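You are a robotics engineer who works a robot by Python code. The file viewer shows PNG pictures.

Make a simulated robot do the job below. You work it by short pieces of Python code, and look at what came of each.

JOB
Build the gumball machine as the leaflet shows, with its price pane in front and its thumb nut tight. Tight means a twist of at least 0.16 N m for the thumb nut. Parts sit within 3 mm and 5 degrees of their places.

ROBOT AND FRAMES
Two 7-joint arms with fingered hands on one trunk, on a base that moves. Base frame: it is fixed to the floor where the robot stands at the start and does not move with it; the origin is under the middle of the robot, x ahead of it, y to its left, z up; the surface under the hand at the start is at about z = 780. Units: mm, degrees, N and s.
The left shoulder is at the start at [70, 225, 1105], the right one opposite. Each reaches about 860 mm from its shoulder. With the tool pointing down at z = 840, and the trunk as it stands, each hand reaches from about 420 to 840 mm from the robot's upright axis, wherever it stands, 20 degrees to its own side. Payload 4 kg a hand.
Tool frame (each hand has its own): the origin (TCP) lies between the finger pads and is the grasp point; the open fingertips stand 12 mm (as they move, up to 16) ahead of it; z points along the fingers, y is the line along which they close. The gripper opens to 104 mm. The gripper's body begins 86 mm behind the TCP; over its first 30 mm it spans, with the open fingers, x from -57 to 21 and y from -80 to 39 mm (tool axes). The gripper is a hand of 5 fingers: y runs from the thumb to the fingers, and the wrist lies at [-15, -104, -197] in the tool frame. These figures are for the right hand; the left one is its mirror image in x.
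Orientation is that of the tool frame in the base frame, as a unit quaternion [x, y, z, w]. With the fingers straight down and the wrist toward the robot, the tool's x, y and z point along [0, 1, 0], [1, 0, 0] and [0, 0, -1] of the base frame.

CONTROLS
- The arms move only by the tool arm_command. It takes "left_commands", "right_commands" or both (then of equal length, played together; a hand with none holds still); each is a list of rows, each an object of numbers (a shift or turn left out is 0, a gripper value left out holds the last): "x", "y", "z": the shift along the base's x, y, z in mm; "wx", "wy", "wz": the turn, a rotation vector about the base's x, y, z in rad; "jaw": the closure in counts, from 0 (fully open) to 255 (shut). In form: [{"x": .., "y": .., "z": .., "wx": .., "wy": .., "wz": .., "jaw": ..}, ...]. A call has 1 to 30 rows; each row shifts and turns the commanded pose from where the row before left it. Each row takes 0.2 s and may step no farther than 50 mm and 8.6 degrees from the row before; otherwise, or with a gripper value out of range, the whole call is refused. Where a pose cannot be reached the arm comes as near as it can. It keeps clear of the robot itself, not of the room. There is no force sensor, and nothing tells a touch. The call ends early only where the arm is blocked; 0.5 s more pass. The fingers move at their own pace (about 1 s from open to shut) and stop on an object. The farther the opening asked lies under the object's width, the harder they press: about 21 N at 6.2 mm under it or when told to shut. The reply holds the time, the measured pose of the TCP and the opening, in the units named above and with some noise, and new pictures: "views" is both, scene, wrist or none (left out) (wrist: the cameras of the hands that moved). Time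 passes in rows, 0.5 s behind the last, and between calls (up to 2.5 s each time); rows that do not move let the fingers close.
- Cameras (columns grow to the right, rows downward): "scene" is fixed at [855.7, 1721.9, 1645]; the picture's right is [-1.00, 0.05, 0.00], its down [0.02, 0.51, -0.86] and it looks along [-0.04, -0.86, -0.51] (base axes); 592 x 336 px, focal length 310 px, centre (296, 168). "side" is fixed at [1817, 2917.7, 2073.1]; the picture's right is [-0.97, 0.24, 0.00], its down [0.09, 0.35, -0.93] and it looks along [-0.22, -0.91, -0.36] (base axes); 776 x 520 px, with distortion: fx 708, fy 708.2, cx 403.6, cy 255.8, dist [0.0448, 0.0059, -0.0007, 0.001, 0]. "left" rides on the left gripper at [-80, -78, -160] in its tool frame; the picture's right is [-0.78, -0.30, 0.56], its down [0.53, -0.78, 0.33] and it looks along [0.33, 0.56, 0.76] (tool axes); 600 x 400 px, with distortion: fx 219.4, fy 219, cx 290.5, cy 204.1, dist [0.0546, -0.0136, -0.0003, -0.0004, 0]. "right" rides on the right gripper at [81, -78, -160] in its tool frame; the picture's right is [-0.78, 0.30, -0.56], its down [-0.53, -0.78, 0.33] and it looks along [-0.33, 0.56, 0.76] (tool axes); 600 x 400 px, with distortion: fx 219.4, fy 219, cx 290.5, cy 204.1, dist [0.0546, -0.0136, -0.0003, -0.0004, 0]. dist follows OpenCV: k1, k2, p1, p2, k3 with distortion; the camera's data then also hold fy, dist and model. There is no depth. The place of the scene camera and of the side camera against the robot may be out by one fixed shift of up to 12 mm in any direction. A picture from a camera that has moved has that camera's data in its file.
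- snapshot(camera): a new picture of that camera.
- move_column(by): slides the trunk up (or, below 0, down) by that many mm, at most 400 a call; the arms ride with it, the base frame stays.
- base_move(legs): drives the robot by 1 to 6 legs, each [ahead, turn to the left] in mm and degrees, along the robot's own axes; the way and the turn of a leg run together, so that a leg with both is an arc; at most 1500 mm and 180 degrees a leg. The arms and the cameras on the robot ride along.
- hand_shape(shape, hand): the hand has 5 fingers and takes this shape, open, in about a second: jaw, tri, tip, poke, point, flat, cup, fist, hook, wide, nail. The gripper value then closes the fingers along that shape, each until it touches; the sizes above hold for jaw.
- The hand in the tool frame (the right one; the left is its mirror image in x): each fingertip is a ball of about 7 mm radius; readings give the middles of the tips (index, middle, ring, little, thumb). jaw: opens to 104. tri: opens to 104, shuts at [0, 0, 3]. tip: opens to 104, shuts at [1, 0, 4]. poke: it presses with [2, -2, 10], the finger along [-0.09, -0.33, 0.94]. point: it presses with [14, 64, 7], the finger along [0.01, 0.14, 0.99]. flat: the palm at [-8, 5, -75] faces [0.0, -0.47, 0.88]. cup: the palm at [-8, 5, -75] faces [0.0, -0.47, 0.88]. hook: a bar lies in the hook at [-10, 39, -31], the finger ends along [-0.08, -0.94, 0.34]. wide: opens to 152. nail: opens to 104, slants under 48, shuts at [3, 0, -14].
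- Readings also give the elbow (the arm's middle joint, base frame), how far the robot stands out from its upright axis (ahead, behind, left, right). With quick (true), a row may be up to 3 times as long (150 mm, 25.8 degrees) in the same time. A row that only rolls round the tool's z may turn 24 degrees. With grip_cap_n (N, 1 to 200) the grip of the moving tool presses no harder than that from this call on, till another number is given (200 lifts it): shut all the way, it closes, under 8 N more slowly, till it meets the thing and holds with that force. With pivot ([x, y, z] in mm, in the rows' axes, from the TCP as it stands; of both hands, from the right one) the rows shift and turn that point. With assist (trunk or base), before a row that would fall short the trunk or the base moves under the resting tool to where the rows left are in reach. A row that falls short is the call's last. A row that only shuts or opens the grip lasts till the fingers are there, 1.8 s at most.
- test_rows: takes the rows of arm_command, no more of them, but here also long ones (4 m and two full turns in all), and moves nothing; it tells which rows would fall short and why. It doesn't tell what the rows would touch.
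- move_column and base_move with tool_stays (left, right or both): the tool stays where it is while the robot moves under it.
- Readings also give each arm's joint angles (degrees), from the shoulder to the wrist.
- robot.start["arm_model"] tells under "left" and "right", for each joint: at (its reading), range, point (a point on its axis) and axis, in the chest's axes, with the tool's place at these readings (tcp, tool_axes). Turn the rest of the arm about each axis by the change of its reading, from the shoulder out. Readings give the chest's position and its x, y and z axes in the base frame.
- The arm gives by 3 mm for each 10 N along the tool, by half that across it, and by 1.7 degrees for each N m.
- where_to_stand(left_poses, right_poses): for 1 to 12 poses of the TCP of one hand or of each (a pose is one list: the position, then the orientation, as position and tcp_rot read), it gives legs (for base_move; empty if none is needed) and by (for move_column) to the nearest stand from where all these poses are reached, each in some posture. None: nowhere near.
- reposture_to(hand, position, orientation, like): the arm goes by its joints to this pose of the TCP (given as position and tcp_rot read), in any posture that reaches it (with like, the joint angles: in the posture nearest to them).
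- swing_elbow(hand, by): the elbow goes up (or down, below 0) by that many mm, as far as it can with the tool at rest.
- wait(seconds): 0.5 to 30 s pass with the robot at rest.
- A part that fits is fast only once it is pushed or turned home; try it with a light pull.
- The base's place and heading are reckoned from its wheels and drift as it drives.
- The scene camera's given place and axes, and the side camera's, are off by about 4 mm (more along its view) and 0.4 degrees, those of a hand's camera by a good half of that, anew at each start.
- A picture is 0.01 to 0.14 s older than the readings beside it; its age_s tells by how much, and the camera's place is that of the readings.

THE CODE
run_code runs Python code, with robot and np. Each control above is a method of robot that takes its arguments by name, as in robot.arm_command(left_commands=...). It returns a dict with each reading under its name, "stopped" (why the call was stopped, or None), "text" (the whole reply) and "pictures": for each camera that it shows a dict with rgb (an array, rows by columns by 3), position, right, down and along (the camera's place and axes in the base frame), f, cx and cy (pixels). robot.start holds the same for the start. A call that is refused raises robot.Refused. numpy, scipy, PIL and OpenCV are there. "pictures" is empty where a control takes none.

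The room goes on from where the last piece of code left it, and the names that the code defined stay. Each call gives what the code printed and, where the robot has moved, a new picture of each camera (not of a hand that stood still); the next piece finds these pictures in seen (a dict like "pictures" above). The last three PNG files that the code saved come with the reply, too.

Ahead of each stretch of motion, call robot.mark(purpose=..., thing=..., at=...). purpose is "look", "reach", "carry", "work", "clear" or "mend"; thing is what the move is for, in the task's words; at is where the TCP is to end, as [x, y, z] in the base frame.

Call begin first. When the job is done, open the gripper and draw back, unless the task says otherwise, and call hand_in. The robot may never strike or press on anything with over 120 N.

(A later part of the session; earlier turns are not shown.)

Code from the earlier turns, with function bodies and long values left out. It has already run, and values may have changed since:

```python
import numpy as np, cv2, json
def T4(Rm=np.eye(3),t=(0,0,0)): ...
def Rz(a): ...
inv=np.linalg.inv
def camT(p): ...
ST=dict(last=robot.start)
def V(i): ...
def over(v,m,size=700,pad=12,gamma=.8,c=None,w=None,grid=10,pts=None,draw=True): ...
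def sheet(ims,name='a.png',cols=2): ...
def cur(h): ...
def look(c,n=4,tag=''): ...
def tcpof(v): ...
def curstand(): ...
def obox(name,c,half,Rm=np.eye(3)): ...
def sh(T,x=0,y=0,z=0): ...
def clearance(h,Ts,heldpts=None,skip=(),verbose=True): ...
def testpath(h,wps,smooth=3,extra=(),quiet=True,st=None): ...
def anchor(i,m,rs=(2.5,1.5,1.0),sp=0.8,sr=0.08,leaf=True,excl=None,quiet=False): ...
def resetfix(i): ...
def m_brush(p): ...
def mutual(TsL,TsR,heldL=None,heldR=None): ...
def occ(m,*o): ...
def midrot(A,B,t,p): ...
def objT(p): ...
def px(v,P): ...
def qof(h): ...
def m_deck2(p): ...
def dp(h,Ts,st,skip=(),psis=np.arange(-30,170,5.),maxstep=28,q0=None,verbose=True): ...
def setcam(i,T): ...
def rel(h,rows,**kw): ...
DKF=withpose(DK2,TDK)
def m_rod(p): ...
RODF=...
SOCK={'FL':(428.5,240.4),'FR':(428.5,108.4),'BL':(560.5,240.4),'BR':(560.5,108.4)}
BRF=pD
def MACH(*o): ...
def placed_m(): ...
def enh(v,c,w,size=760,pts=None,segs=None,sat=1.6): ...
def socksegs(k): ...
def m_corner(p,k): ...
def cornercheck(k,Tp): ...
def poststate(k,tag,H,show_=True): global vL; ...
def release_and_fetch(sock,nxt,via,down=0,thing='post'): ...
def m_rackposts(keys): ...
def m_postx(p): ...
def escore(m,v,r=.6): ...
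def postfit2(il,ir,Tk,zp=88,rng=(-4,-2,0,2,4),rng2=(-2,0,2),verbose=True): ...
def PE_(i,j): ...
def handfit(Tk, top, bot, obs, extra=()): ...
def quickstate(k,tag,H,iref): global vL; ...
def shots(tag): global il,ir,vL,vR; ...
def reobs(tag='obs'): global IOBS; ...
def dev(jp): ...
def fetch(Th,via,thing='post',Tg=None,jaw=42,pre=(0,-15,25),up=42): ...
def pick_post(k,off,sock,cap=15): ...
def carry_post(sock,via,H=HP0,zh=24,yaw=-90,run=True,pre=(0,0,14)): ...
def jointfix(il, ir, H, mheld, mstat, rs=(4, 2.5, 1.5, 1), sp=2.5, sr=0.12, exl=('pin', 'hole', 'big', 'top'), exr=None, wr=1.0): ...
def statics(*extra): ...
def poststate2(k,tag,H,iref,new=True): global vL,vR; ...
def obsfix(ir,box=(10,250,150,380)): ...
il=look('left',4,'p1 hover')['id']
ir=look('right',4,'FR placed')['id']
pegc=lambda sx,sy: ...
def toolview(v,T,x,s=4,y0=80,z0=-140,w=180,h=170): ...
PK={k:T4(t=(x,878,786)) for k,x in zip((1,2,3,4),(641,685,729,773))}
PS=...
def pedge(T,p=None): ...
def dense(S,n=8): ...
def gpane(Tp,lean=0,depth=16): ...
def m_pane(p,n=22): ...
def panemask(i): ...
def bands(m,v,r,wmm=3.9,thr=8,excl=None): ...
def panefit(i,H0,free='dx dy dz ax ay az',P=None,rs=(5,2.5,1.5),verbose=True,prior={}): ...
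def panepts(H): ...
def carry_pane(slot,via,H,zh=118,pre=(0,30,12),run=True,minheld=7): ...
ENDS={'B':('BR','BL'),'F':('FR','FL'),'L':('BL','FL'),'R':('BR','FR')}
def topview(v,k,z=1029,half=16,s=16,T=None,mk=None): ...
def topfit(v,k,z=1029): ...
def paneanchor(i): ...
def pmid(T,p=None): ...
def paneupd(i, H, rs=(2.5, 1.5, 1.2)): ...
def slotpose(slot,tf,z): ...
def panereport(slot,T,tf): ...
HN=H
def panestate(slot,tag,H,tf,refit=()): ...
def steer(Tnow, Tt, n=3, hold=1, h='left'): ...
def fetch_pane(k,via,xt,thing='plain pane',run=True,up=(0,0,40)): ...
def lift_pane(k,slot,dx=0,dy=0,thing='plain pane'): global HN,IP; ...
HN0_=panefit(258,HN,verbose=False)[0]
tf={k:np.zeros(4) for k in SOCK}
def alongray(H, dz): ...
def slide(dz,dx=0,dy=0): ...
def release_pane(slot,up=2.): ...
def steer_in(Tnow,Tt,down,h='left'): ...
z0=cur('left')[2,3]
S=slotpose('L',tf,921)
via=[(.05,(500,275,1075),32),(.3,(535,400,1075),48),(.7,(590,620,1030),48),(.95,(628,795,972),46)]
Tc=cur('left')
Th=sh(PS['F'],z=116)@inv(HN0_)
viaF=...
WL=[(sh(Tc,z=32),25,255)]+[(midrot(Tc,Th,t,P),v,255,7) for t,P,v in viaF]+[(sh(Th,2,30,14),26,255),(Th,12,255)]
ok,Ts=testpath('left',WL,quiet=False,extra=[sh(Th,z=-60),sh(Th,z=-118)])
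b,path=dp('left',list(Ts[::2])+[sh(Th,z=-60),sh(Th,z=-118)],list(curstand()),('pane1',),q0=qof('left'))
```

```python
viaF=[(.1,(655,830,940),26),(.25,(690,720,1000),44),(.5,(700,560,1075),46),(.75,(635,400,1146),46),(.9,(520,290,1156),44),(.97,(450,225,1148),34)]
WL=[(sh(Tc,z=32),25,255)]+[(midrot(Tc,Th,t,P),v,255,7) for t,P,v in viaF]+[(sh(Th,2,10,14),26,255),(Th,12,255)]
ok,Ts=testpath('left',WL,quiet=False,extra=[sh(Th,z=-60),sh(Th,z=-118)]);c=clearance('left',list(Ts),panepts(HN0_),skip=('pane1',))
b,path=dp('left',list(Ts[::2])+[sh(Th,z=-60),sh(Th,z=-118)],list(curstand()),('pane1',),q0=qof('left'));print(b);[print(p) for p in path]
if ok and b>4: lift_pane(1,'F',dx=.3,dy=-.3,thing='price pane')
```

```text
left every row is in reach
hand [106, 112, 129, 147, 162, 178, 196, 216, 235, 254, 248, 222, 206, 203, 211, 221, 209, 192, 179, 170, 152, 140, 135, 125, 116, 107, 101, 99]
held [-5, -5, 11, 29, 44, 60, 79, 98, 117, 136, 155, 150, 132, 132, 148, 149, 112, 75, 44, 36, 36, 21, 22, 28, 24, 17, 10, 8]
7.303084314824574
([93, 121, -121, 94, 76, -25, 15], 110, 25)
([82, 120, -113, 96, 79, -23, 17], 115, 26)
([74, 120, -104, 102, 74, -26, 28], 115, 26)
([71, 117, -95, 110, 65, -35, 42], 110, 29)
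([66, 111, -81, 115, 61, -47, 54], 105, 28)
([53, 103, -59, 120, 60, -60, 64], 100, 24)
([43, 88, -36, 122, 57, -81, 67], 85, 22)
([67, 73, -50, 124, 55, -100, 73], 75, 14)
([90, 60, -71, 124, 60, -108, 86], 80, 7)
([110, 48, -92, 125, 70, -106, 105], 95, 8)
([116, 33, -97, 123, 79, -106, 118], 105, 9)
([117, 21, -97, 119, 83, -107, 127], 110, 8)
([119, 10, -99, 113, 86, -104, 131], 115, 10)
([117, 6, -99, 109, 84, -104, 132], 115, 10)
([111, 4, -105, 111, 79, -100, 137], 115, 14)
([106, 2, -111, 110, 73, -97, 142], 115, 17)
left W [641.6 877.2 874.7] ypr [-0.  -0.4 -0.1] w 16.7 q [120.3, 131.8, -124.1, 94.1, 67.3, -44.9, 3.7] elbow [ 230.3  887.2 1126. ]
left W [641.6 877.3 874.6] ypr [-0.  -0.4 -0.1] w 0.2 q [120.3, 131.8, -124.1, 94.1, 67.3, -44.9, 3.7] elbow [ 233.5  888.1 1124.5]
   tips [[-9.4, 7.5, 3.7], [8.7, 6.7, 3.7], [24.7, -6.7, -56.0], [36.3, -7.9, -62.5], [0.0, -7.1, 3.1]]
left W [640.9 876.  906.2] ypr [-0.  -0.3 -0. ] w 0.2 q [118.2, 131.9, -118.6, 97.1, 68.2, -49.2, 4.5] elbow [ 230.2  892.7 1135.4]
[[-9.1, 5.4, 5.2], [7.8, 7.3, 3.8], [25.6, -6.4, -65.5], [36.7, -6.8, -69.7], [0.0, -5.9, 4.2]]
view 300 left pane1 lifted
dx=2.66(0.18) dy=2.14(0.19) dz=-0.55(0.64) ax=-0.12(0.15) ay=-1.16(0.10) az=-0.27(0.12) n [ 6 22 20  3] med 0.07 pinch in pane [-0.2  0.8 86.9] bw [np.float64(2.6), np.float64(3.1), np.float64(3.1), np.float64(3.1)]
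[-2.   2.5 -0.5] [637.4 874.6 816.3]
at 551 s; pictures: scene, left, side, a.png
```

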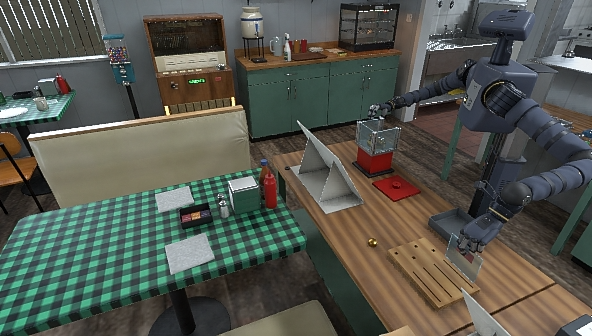

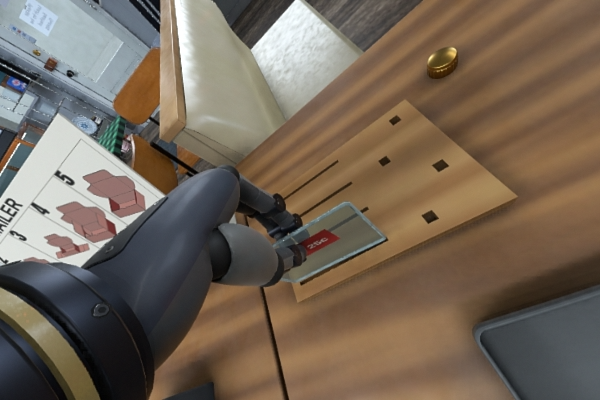

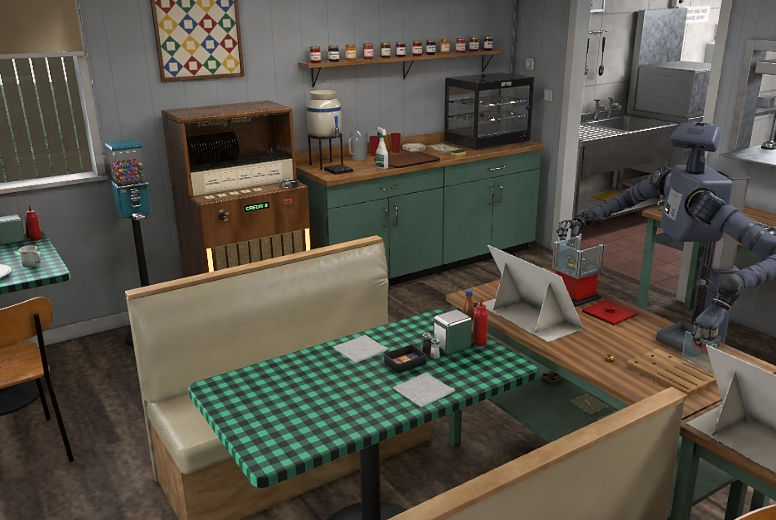

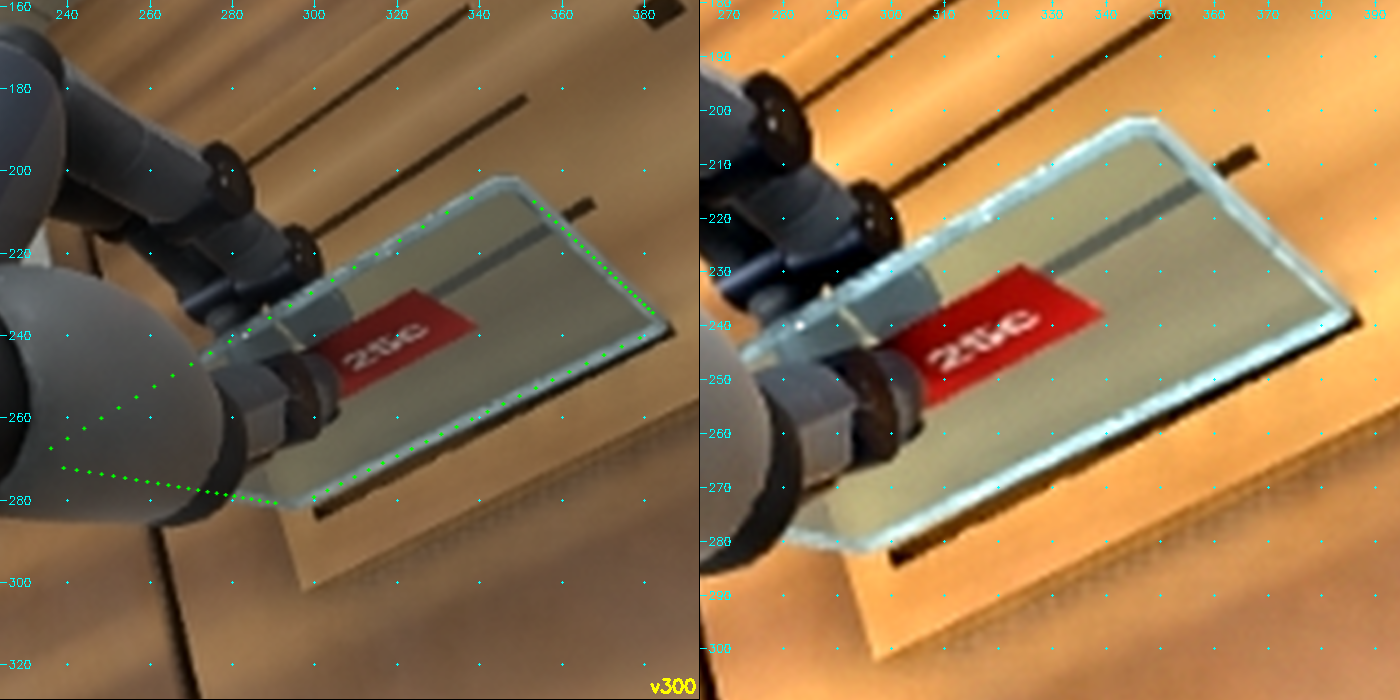

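```python
viaF=[(.1,(655,830,940),26),(.25,(690,720,1000),44),(.5,(700,560,1075),46),(.75,(635,400,1146),44),(.9,(518,296,1158),40),(.97,(447,232,1150),34)]
Th=carry_pane('F',viaF,HN,zh=116,pre=(2,10,14))
H,T=panestate('F','F hover',HN,tf,refit=('FR','FL'));print(ST['last']['left_fingertips'])
print([l for l in ST['last']['text'].split('\n') if 'allow' in l])
H1_,p=panefit(il,H,rs=(2.5,1.5,1.2));panereport('F',objT(p),tf)
sheet([over(V(il),m_pane(p),gamma=1),enh(V(ir),(140,80),200,size=700,segs=pmid(T))],'b.png')
```

```text
left every row is in reach
hand [138, 142, 153, 168, 186, 205, 225, 245, 261, 233, 211, 202, 205, 215, 220, 203, 189, 180, 170, 155, 145, 140, 127, 116, 107, 101, 98]
held [20, 24, 34, 50, 67, 87, 107, 126, 145, 164, 139, 129, 138, 157, 134, 99, 66, 43, 38, 37, 25, 29, 29, 24, 17, 10, 8]
mutual 85 27
left W [ 428.4  175.7 1127.8] ypr [1.9 1.9 0.3] w 0.2 q [120.9, 5.5, -103.2, 108.3, 88.3, -98.7, 131.9] elbow [ 485.7  434.3 1406. ]
   err [0.4 0.6 0.9] [-0.1  0.3  0. ] rows 28
[]
view 301 left F hover
view 302 right F hover obs
obs sway (0.03, 0.31, -0.88)
anchor 301 n [19, 61, 48] 415 shift W [0.96, 1.59, -0.28] rot [0.04, 0.01, 0.14] med 0.02
true-read [ 1.1  1.6 -0.2]
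in-hand turn (yaw,tilt,roll) [1.9 0.  1.4] n [ 0 22  9  3] med 0.06
{'FR': array([ 1. ,  0.1, -0.4,  0.6]), 'FL': array([ 0.2, -1.3, -1.9,  0.8])}
near end [  1.9 -55.2   7.2] far end [-1.1 64.8 10.1] top [  1.    2.2 116.7] ypr [1.4 0.3 1.4]
[[-8.1, 6.6, 4.4], [7.4, 7.9, 3.4], [25.4, -4.7, -65.8], [36.6, -4.3, -70.6], [0.0, -5.9, 4.2]]
["left joints allow a turn about the tool's z of: [280.0, -70.0]"]
dx=-0.24(0.17) dy=-0.21(0.23) dz=0.70(0.51) ax=-0.27(0.23) ay=0.37(0.10) az=-0.03(0.13) n [ 6 21 16  3] med 0.06 pinch in pane [-0.   0.6 86.2] bw [np.float64(2.7), np.float64(3.1), np.float64(3.3), np.float64(3.5)]
near end [  1.7 -55.4   8.2] far end [-1.3 64.6 10.6] top [  1.5   2.5 117.4] ypr [1.4 0.7 1.1]
at 557 s; pictures: scene, left, side, a.png, b.png
```

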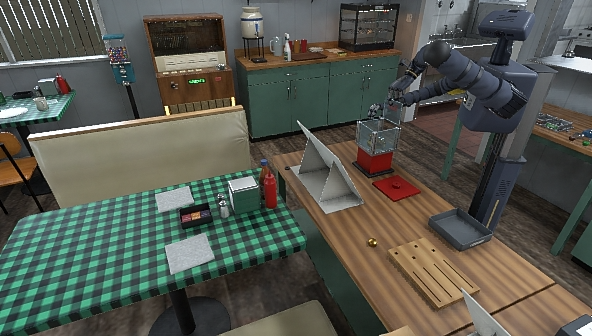

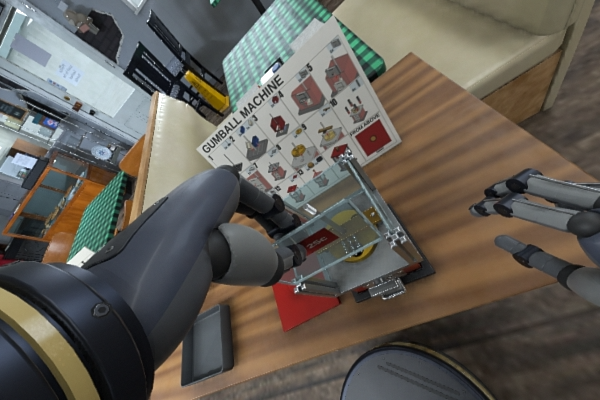

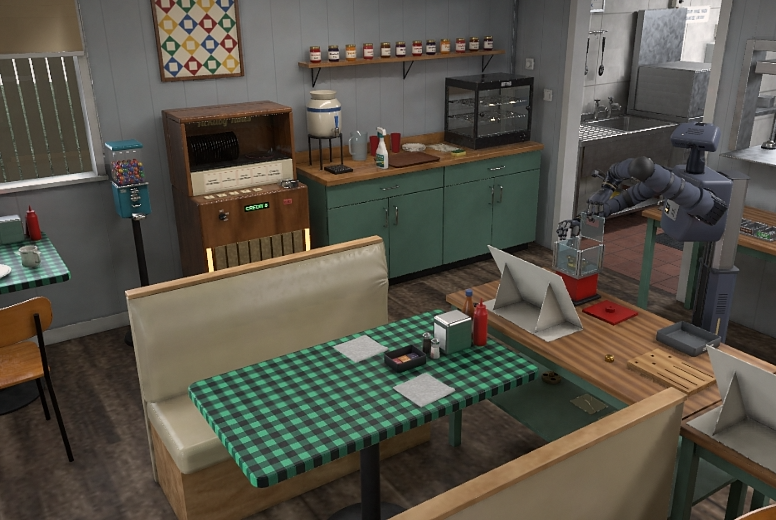

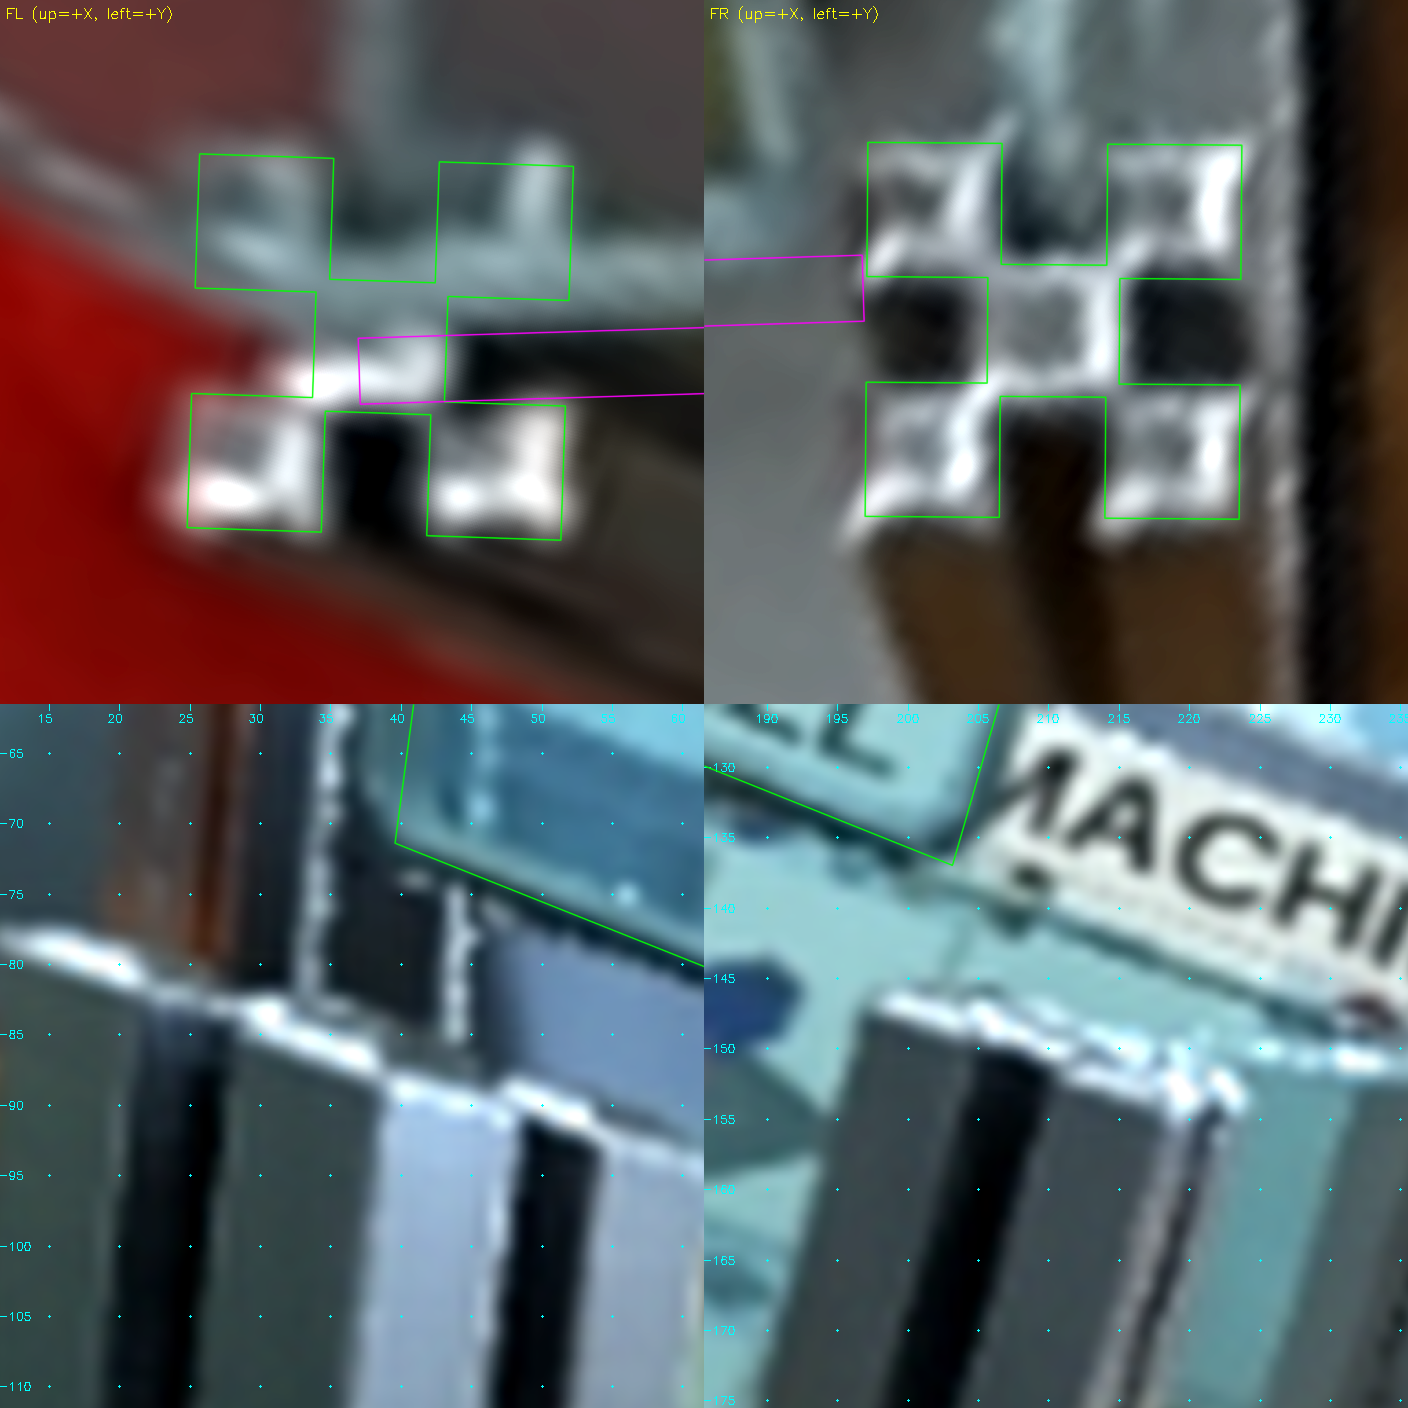

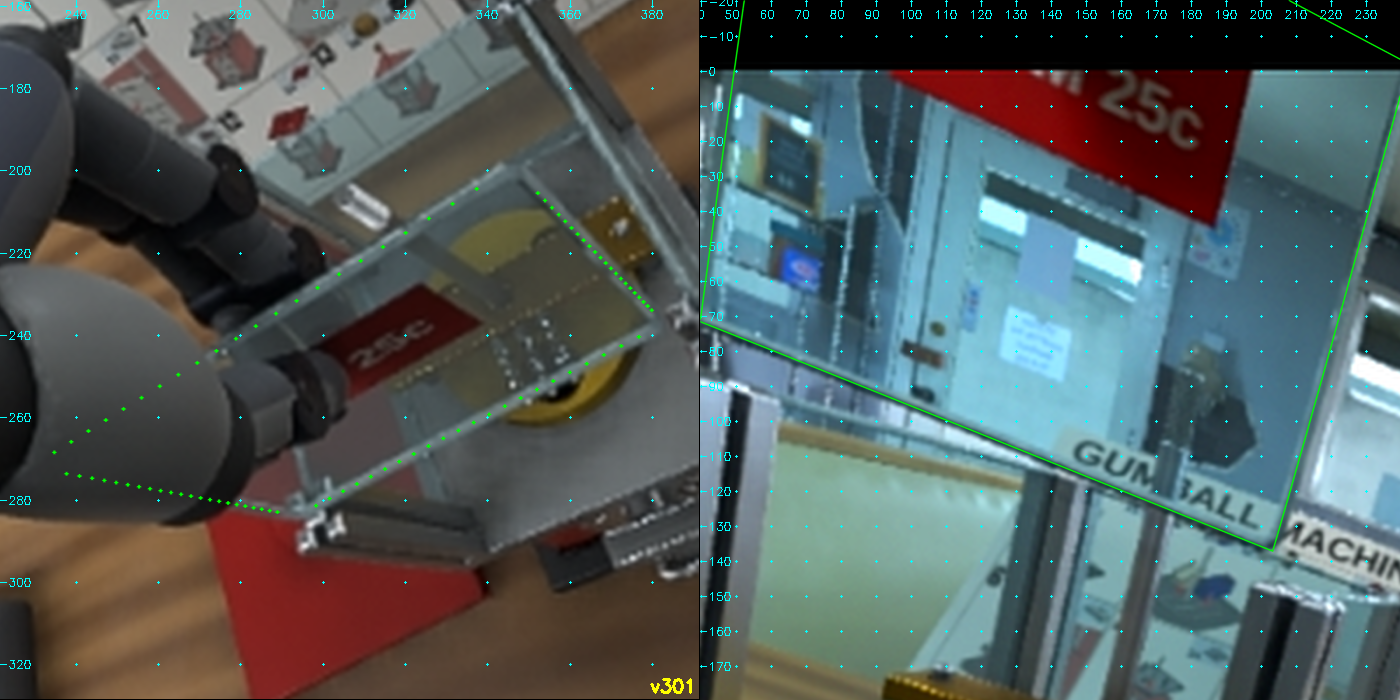

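```python
tf['FL']=np.array([.25,-.6,0,0]);tf['FR']=np.array([1.,0,0,0])
H=midrot(H,H1_,.5,(H[:3,3]+H1_[:3,3])/2);T=tcpof(V(il))@H;panereport('F',T,tf)
steer(T,slotpose('F',tf,1031.5),4)
H,T=panestate('F','F low',H,tf);print(ST['last']['left_fingertips'])
```

```text
near end [  1.8 -55.5   7.7] far end [-1.2 64.4 10.4] top [  1.2   2.1 117. ] ypr [1.4 0.5 1.3]
left W [ 427.4  173.1 1121.8] ypr [ 0.9  2.7 -1.1] w 0.2 q [120.5, 5.4, -103.6, 109.6, 86.2, -97.7, 133.2] elbow [ 487.1  436.  1403.8]
view 303 left F low
view 304 right F low obs
obs sway (0.04, 0.19, -0.69)
anchor 303 n [26, 54, 46] 392 shift W [-3.43, -0.88, -0.51] rot [0.15, -0.27, 0.0] med 0.03
true-read [-2.8 -0.4  0.1]
in-hand turn (yaw,tilt,roll) [-1.7  0.8 -0.8] n [ 0 22  9  1] med 0.07
{'FR': array([-2.4, -2.2, -0.5,  0.6]), 'FL': array([-3.5, -3.1, -1.7,  0.7])}
near end [ -5.4 -63.2   4.1] far end [-2.9 56.8  2.5] top [ -3.7  -1.8 111.3] ypr [-1.2  0.2 -0.7]
[[-8.0, 5.9, 4.3], [9.8, 6.7, 3.6], [25.4, -4.7, -65.8], [36.6, -4.3, -70.6], [1.0, -5.0, 3.5]]
at 559 s; pictures: scene, left, side, a.png
```

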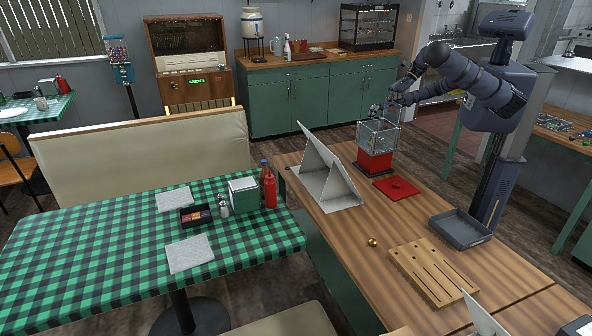

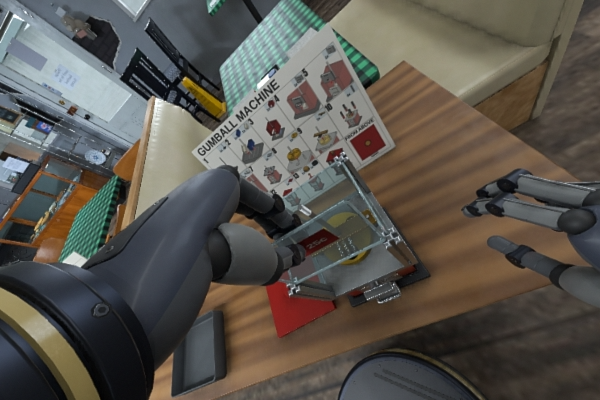

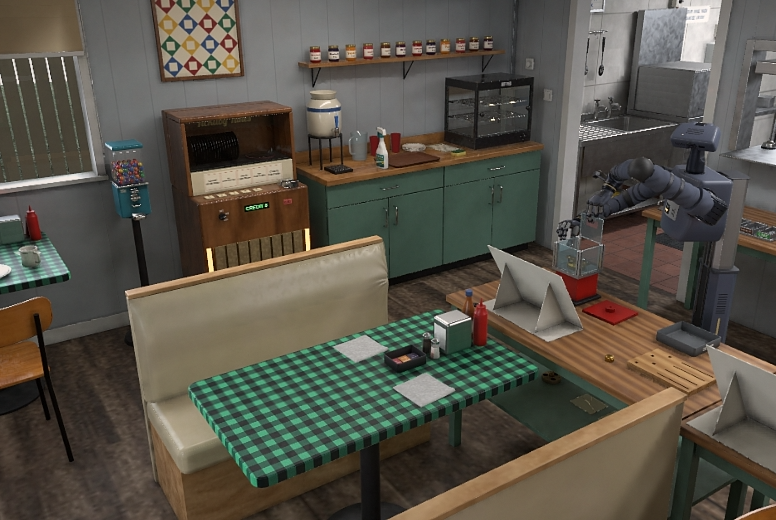

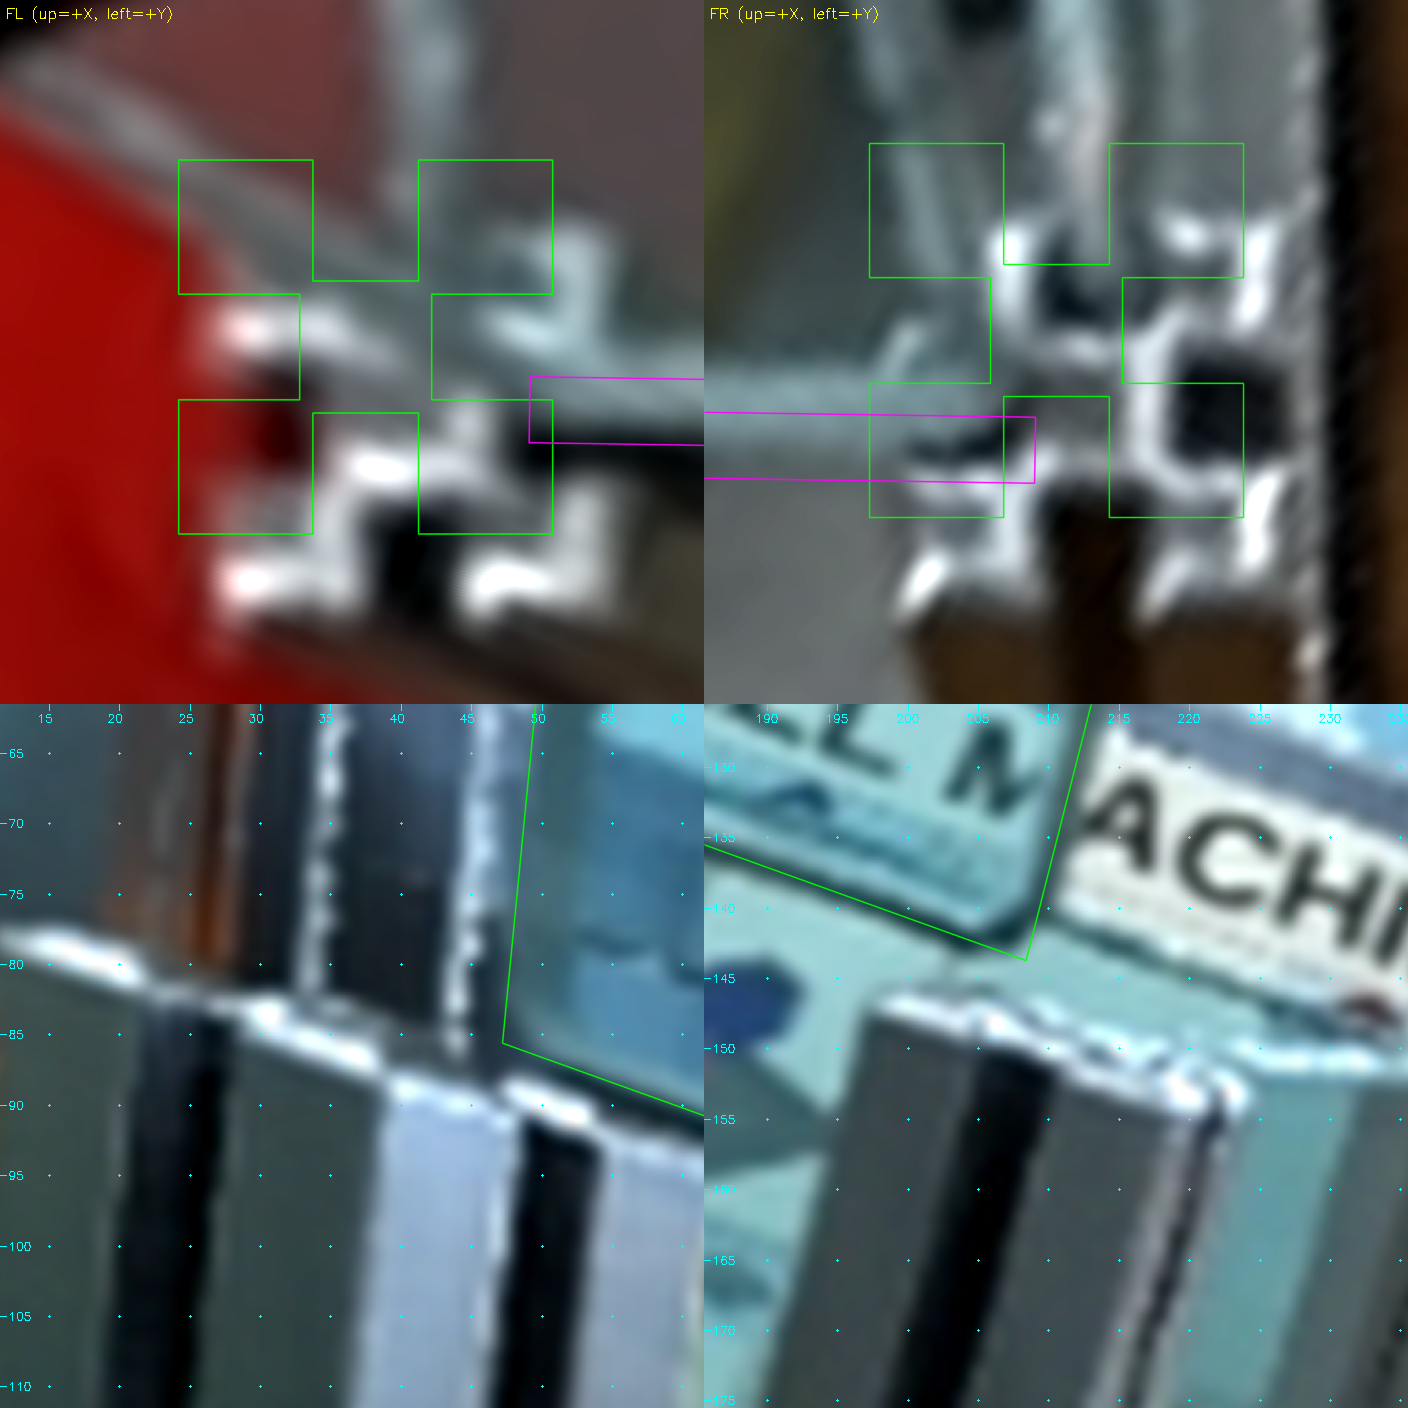

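```python
TF0={'FR':np.array([1.,.1]),'FL':np.array([.2,-1.3])}
def posttie(i,keys,ref):
    d=np.mean([ref[k][:2]-topfit(V(i),k)[:2] for k in keys],0);C=camT(V(i));C[:2,3]+=d;setcam(i,C);print('tie',d)
resetfix(il);C=camT(V(il));C[:3,3]+=[1.1,1.6,-.2];setcam(il,C);paneanchor(il);posttie(il,('FR','FL'),TF0)
v=V(il);T=tcpof(v)@H;print({k:topfit(v,k) for k in('FR','FL')});panereport('F',T,tf)
w=V(ir);sheet([topview(v,k,T=T,mk=tf[k],s=22) for k in('FL','FR')]+[enh(w,px(w,[*SOCK[k],1029]),50,size=704,segs=pmid(T)) for k in('FL','FR')])
```

```text
anchor 303 n [23, 61, 45] 390 shift W [0.38, 0.6, -0.1] rot [0.07, 0.05, 0.19] med 0.03
true-read [ 1.7  2.1 -0.3]
tie [-0.2 -0. ]
{'FR': array([ 1. , -0.1, -0.7,  0.6]), 'FL': array([ 0.2, -1.1, -1.7,  0.7])}
near end [ -1.8 -61.    3.9] far end [ 1.1 59.   2.1] top [  0.6   0.6 110.9] ypr [-1.4  0.5 -0.9]
at 559 s; pictures: a.png
```

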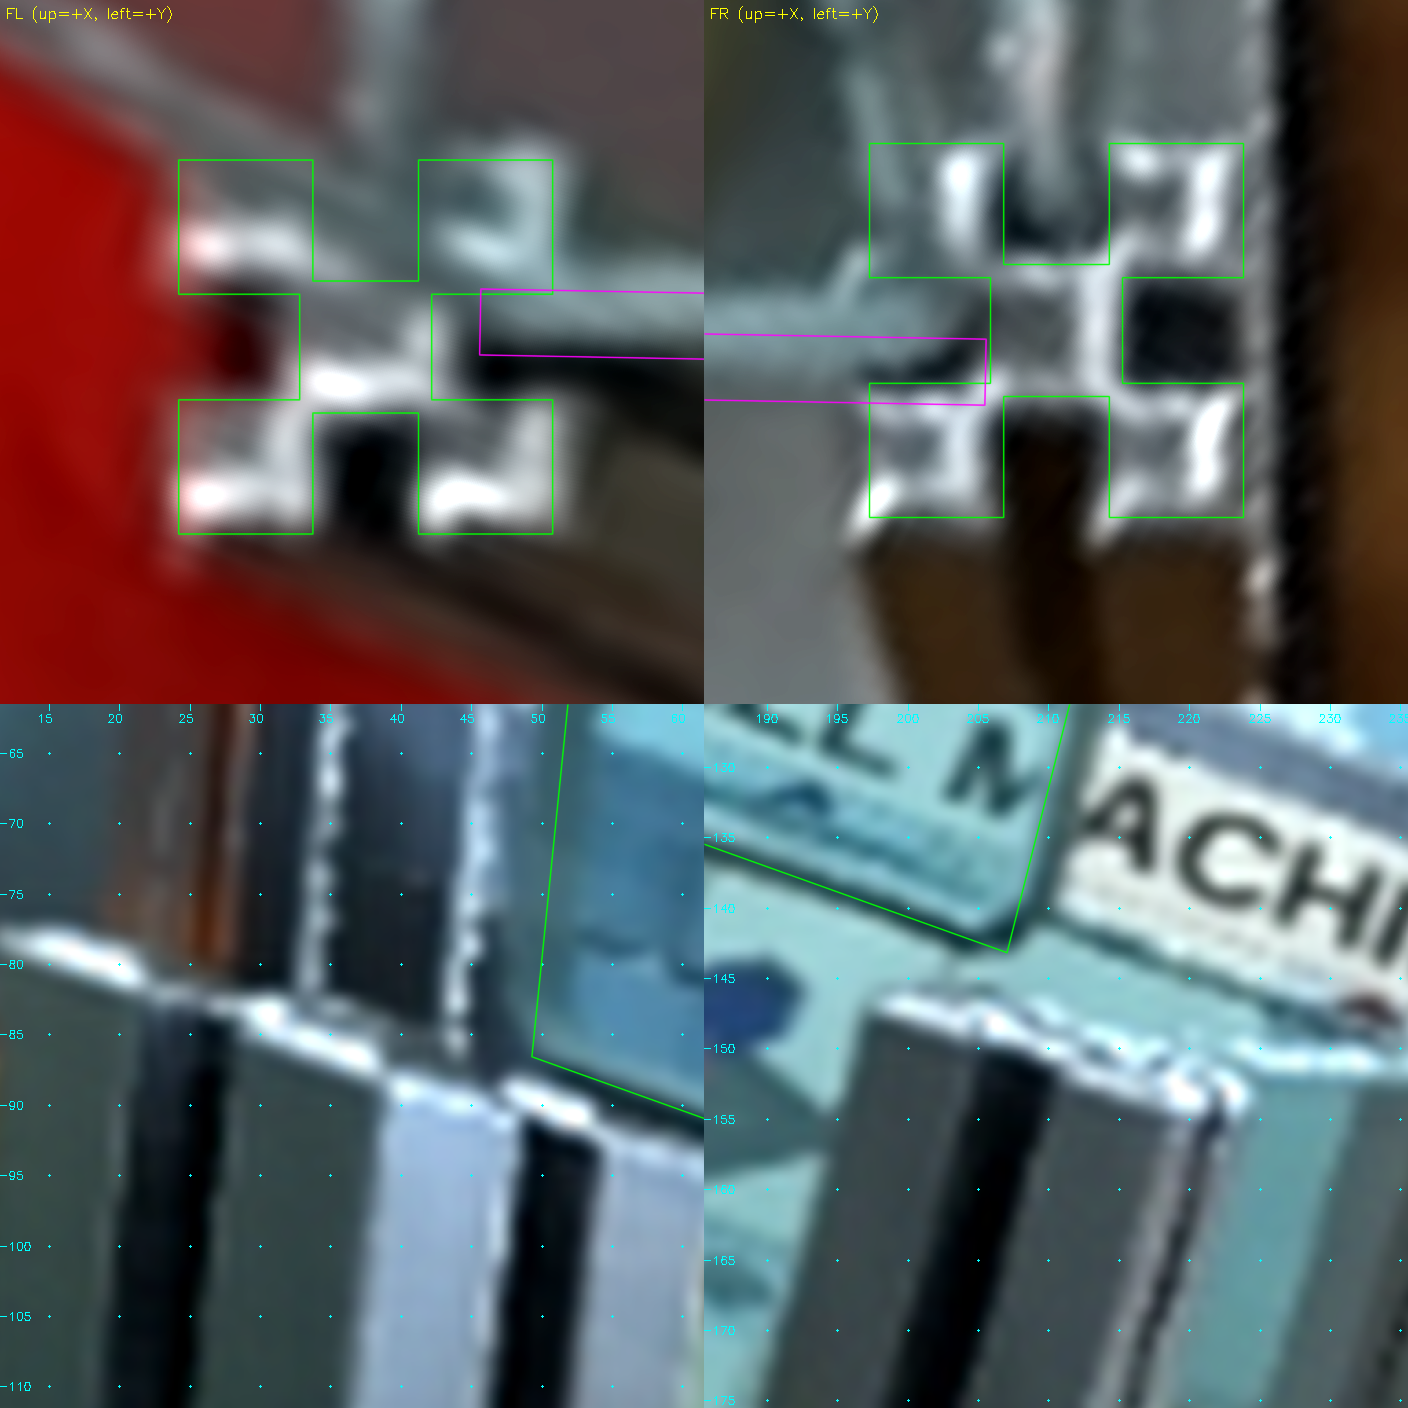

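```python
tf['FR']=np.array([.8,0,0,0])
steer(T,slotpose('F',tf,1031.5),3)
def panestate(slot,tag,H,tf,off=(1.4,1.9,-.2)):
    shots(tag);C=camT(V(il));C[:3,3]+=off;setcam(il,C);paneanchor(il);posttie(il,ENDS[slot],TF0);v=V(il);H=paneupd(il,H);T=tcpof(v)@H
    panereport(slot,T,tf);w=V(ir);a,b=ENDS[slot]
    sheet([topview(v,k,T=T,mk=tf[k],s=22) for k in(b,a)]+[enh(w,px(w,[*SOCK[k],1029]),50,size=704,segs=pmid(T)) for k in(b,a)]);return H,T
H,T=panestate('F','F low2',H,tf);print(ST['last']['left_fingertips'])
```

```text
left W [ 426.4  172.5 1119.9] ypr [ 1.9  3.2 -0.1] w 0.2 q [120.4, 4.4, -103.9, 108.7, 86.9, -98.6, 133.6] elbow [ 483.1  429.8 1402.9]
view 305 left F low2
view 306 right F low2 obs
obs sway (0.03, 0.31, -0.88)
anchor 305 n [27, 63, 41] 401 shift W [-3.37, -2.17, 1.49] rot [-0.03, -0.16, 0.13] med 0.03
true-read [-1.9  0.2  1.6]
tie [2.9 1.2]
in-hand turn (yaw,tilt,roll) [0.1 0.7 0.6] n [ 0 22  7  1] med 0.07
near end [ -2.  -59.5   2. ] far end [-1.9 60.5  3.9] top [ -0.7  -1.2 110.9] ypr [-0.   0.7  0.9]
[[-9.2, 5.7, 4.6], [9.8, 6.7, 3.6], [25.4, -4.7, -65.8], [36.6, -4.3, -70.6], [0.9, -6.0, 3.2]]
at 559 s; pictures: scene, side, a.png
```

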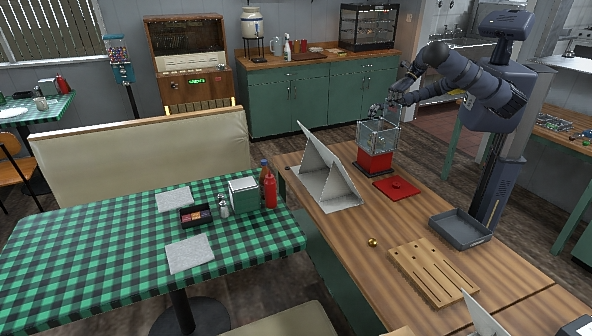

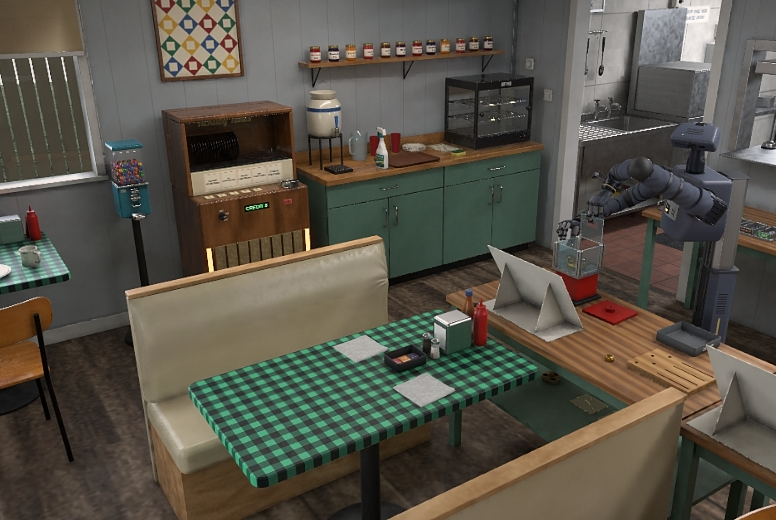

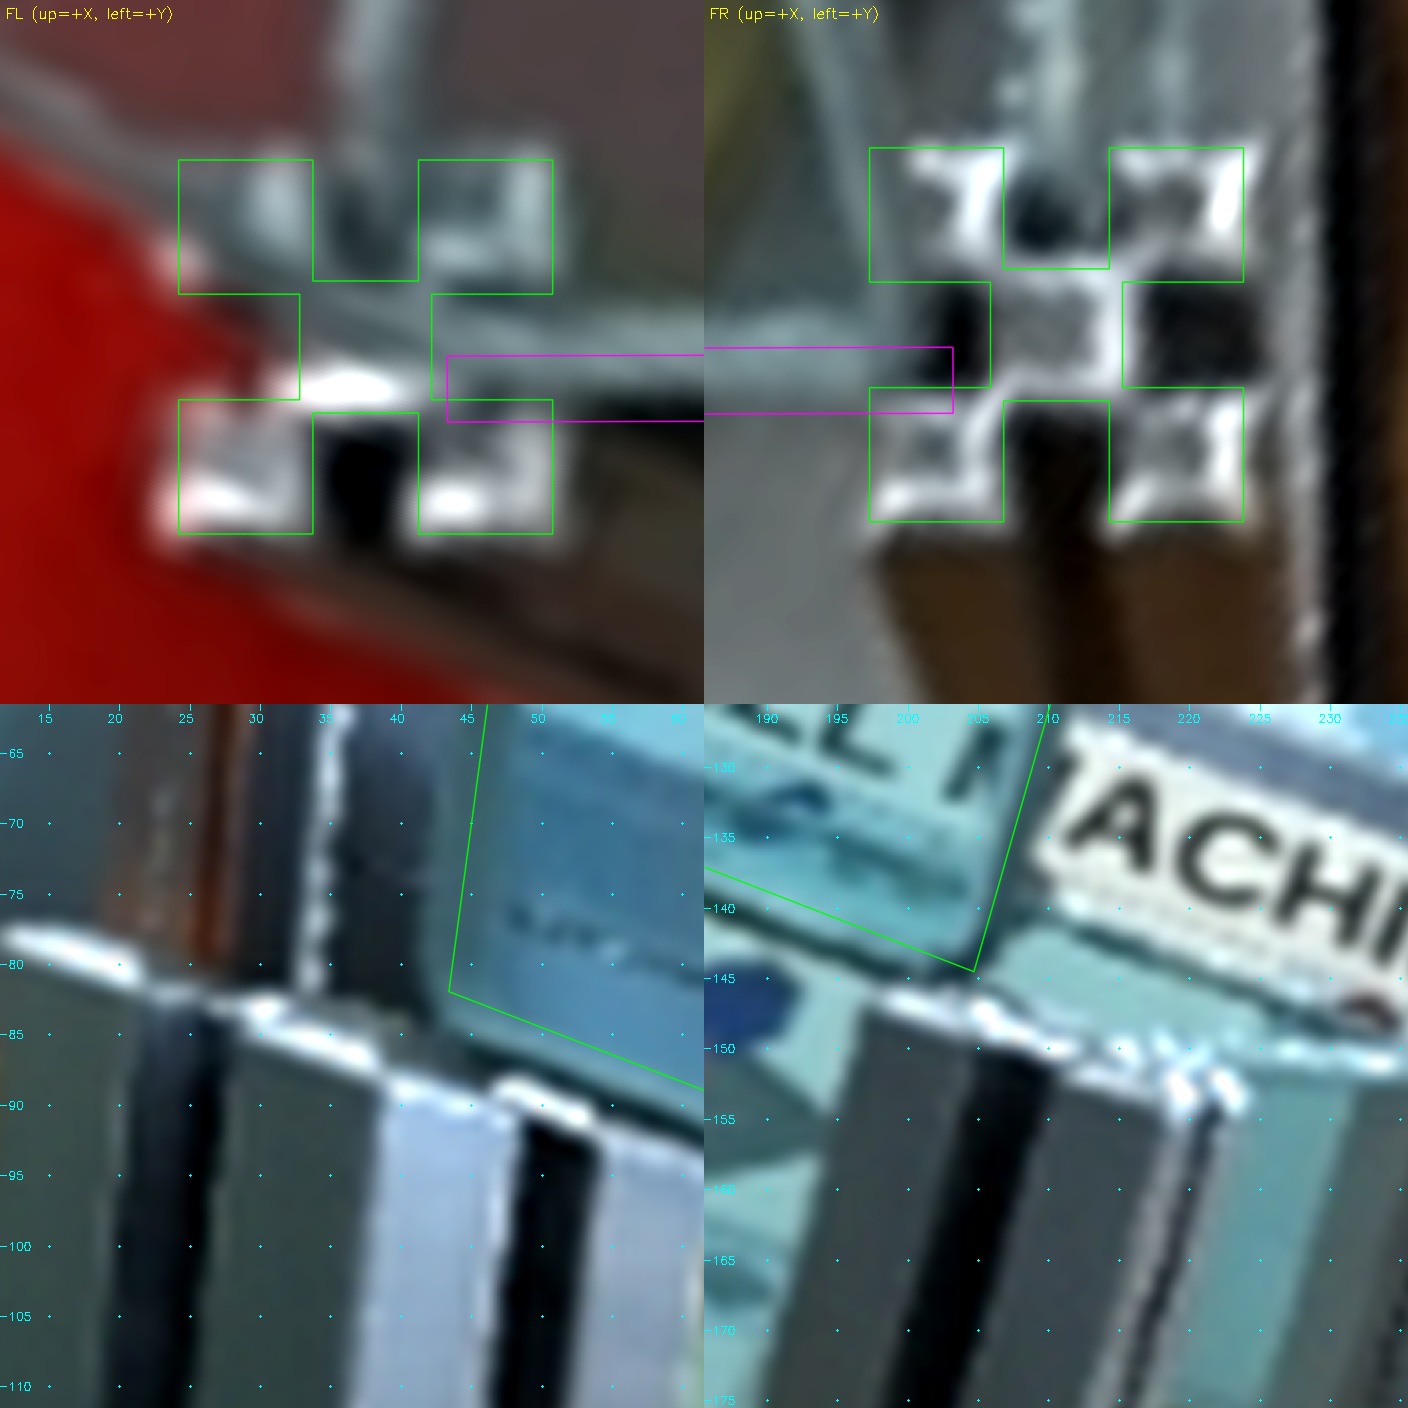

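```python
rel('left',[(.9,-.1,.4),(.9,-.1,0),(0,0,0),(0,0,-1.8),(0,0,-2),(0,0,-2.2),(0,0,0)])
def paneanchor(i):
    # leaflet first (it has no false minima), then the machine's edges close by
    panemask(i);oc=[*MACH(),*placed_m()]
    anchor(i,[occ(m_rod(dict(RODF,z0=1035)))],rs=(2,1.5),sp=1,sr=.1,leaf=True,excl=['pin','hole','big','top','post'],quiet=True)
    anchor(i,[occ(m_deck2(DKF),m_rod(RODF),*oc),occ(m_rod(dict(RODF,z0=962)),m_brush(BRF))],rs=(1.2,1),sp=1,sr=.1,leaf=True,excl=['pin','hole','big','top','post'])
    print('true-read',tcpof(V(i))[:3,3]-cur('left')[:3,3])
H,T=panestate('F','F in',H,tf);print(ST['last']['left_fingertips'])
```

```text
left W [ 428.1  172.7 1115.8] ypr [ 1.8  3.1 -0.1] w 0.2 q [119.9, 4.4, -104.3, 108.8, 86.3, -98.3, 133.8] elbow [ 486.7  426.5 1399.2]
view 307 left F in
view 308 right F in obs
obs sway (0.03, 0.25, -0.81)
anchor 307 n [19, 43] 403 shift W [0.92, 0.77, -0.47] rot [0.02, 0.01, 0.13] med 0.02
true-read [1.2 1.7 0.5]
tie [-0.2 -0.2]
in-hand turn (yaw,tilt,roll) [-1.2 -0.1 -1.5] n [ 0 21  8] med 0.05
near end [ -1.8 -61.7  -1.4] far end [ 1.1 58.2 -3.2] top [  1.   -0.2 105.7] ypr [-1.4  0.7 -0.8]
[[-10.0, 5.9, 4.1], [9.8, 6.7, 3.6], [25.4, -4.7, -65.8], [36.6, -4.3, -70.6], [0.9, -6.0, 3.2]]
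at 561 s; pictures: scene, left, side, a.png
```

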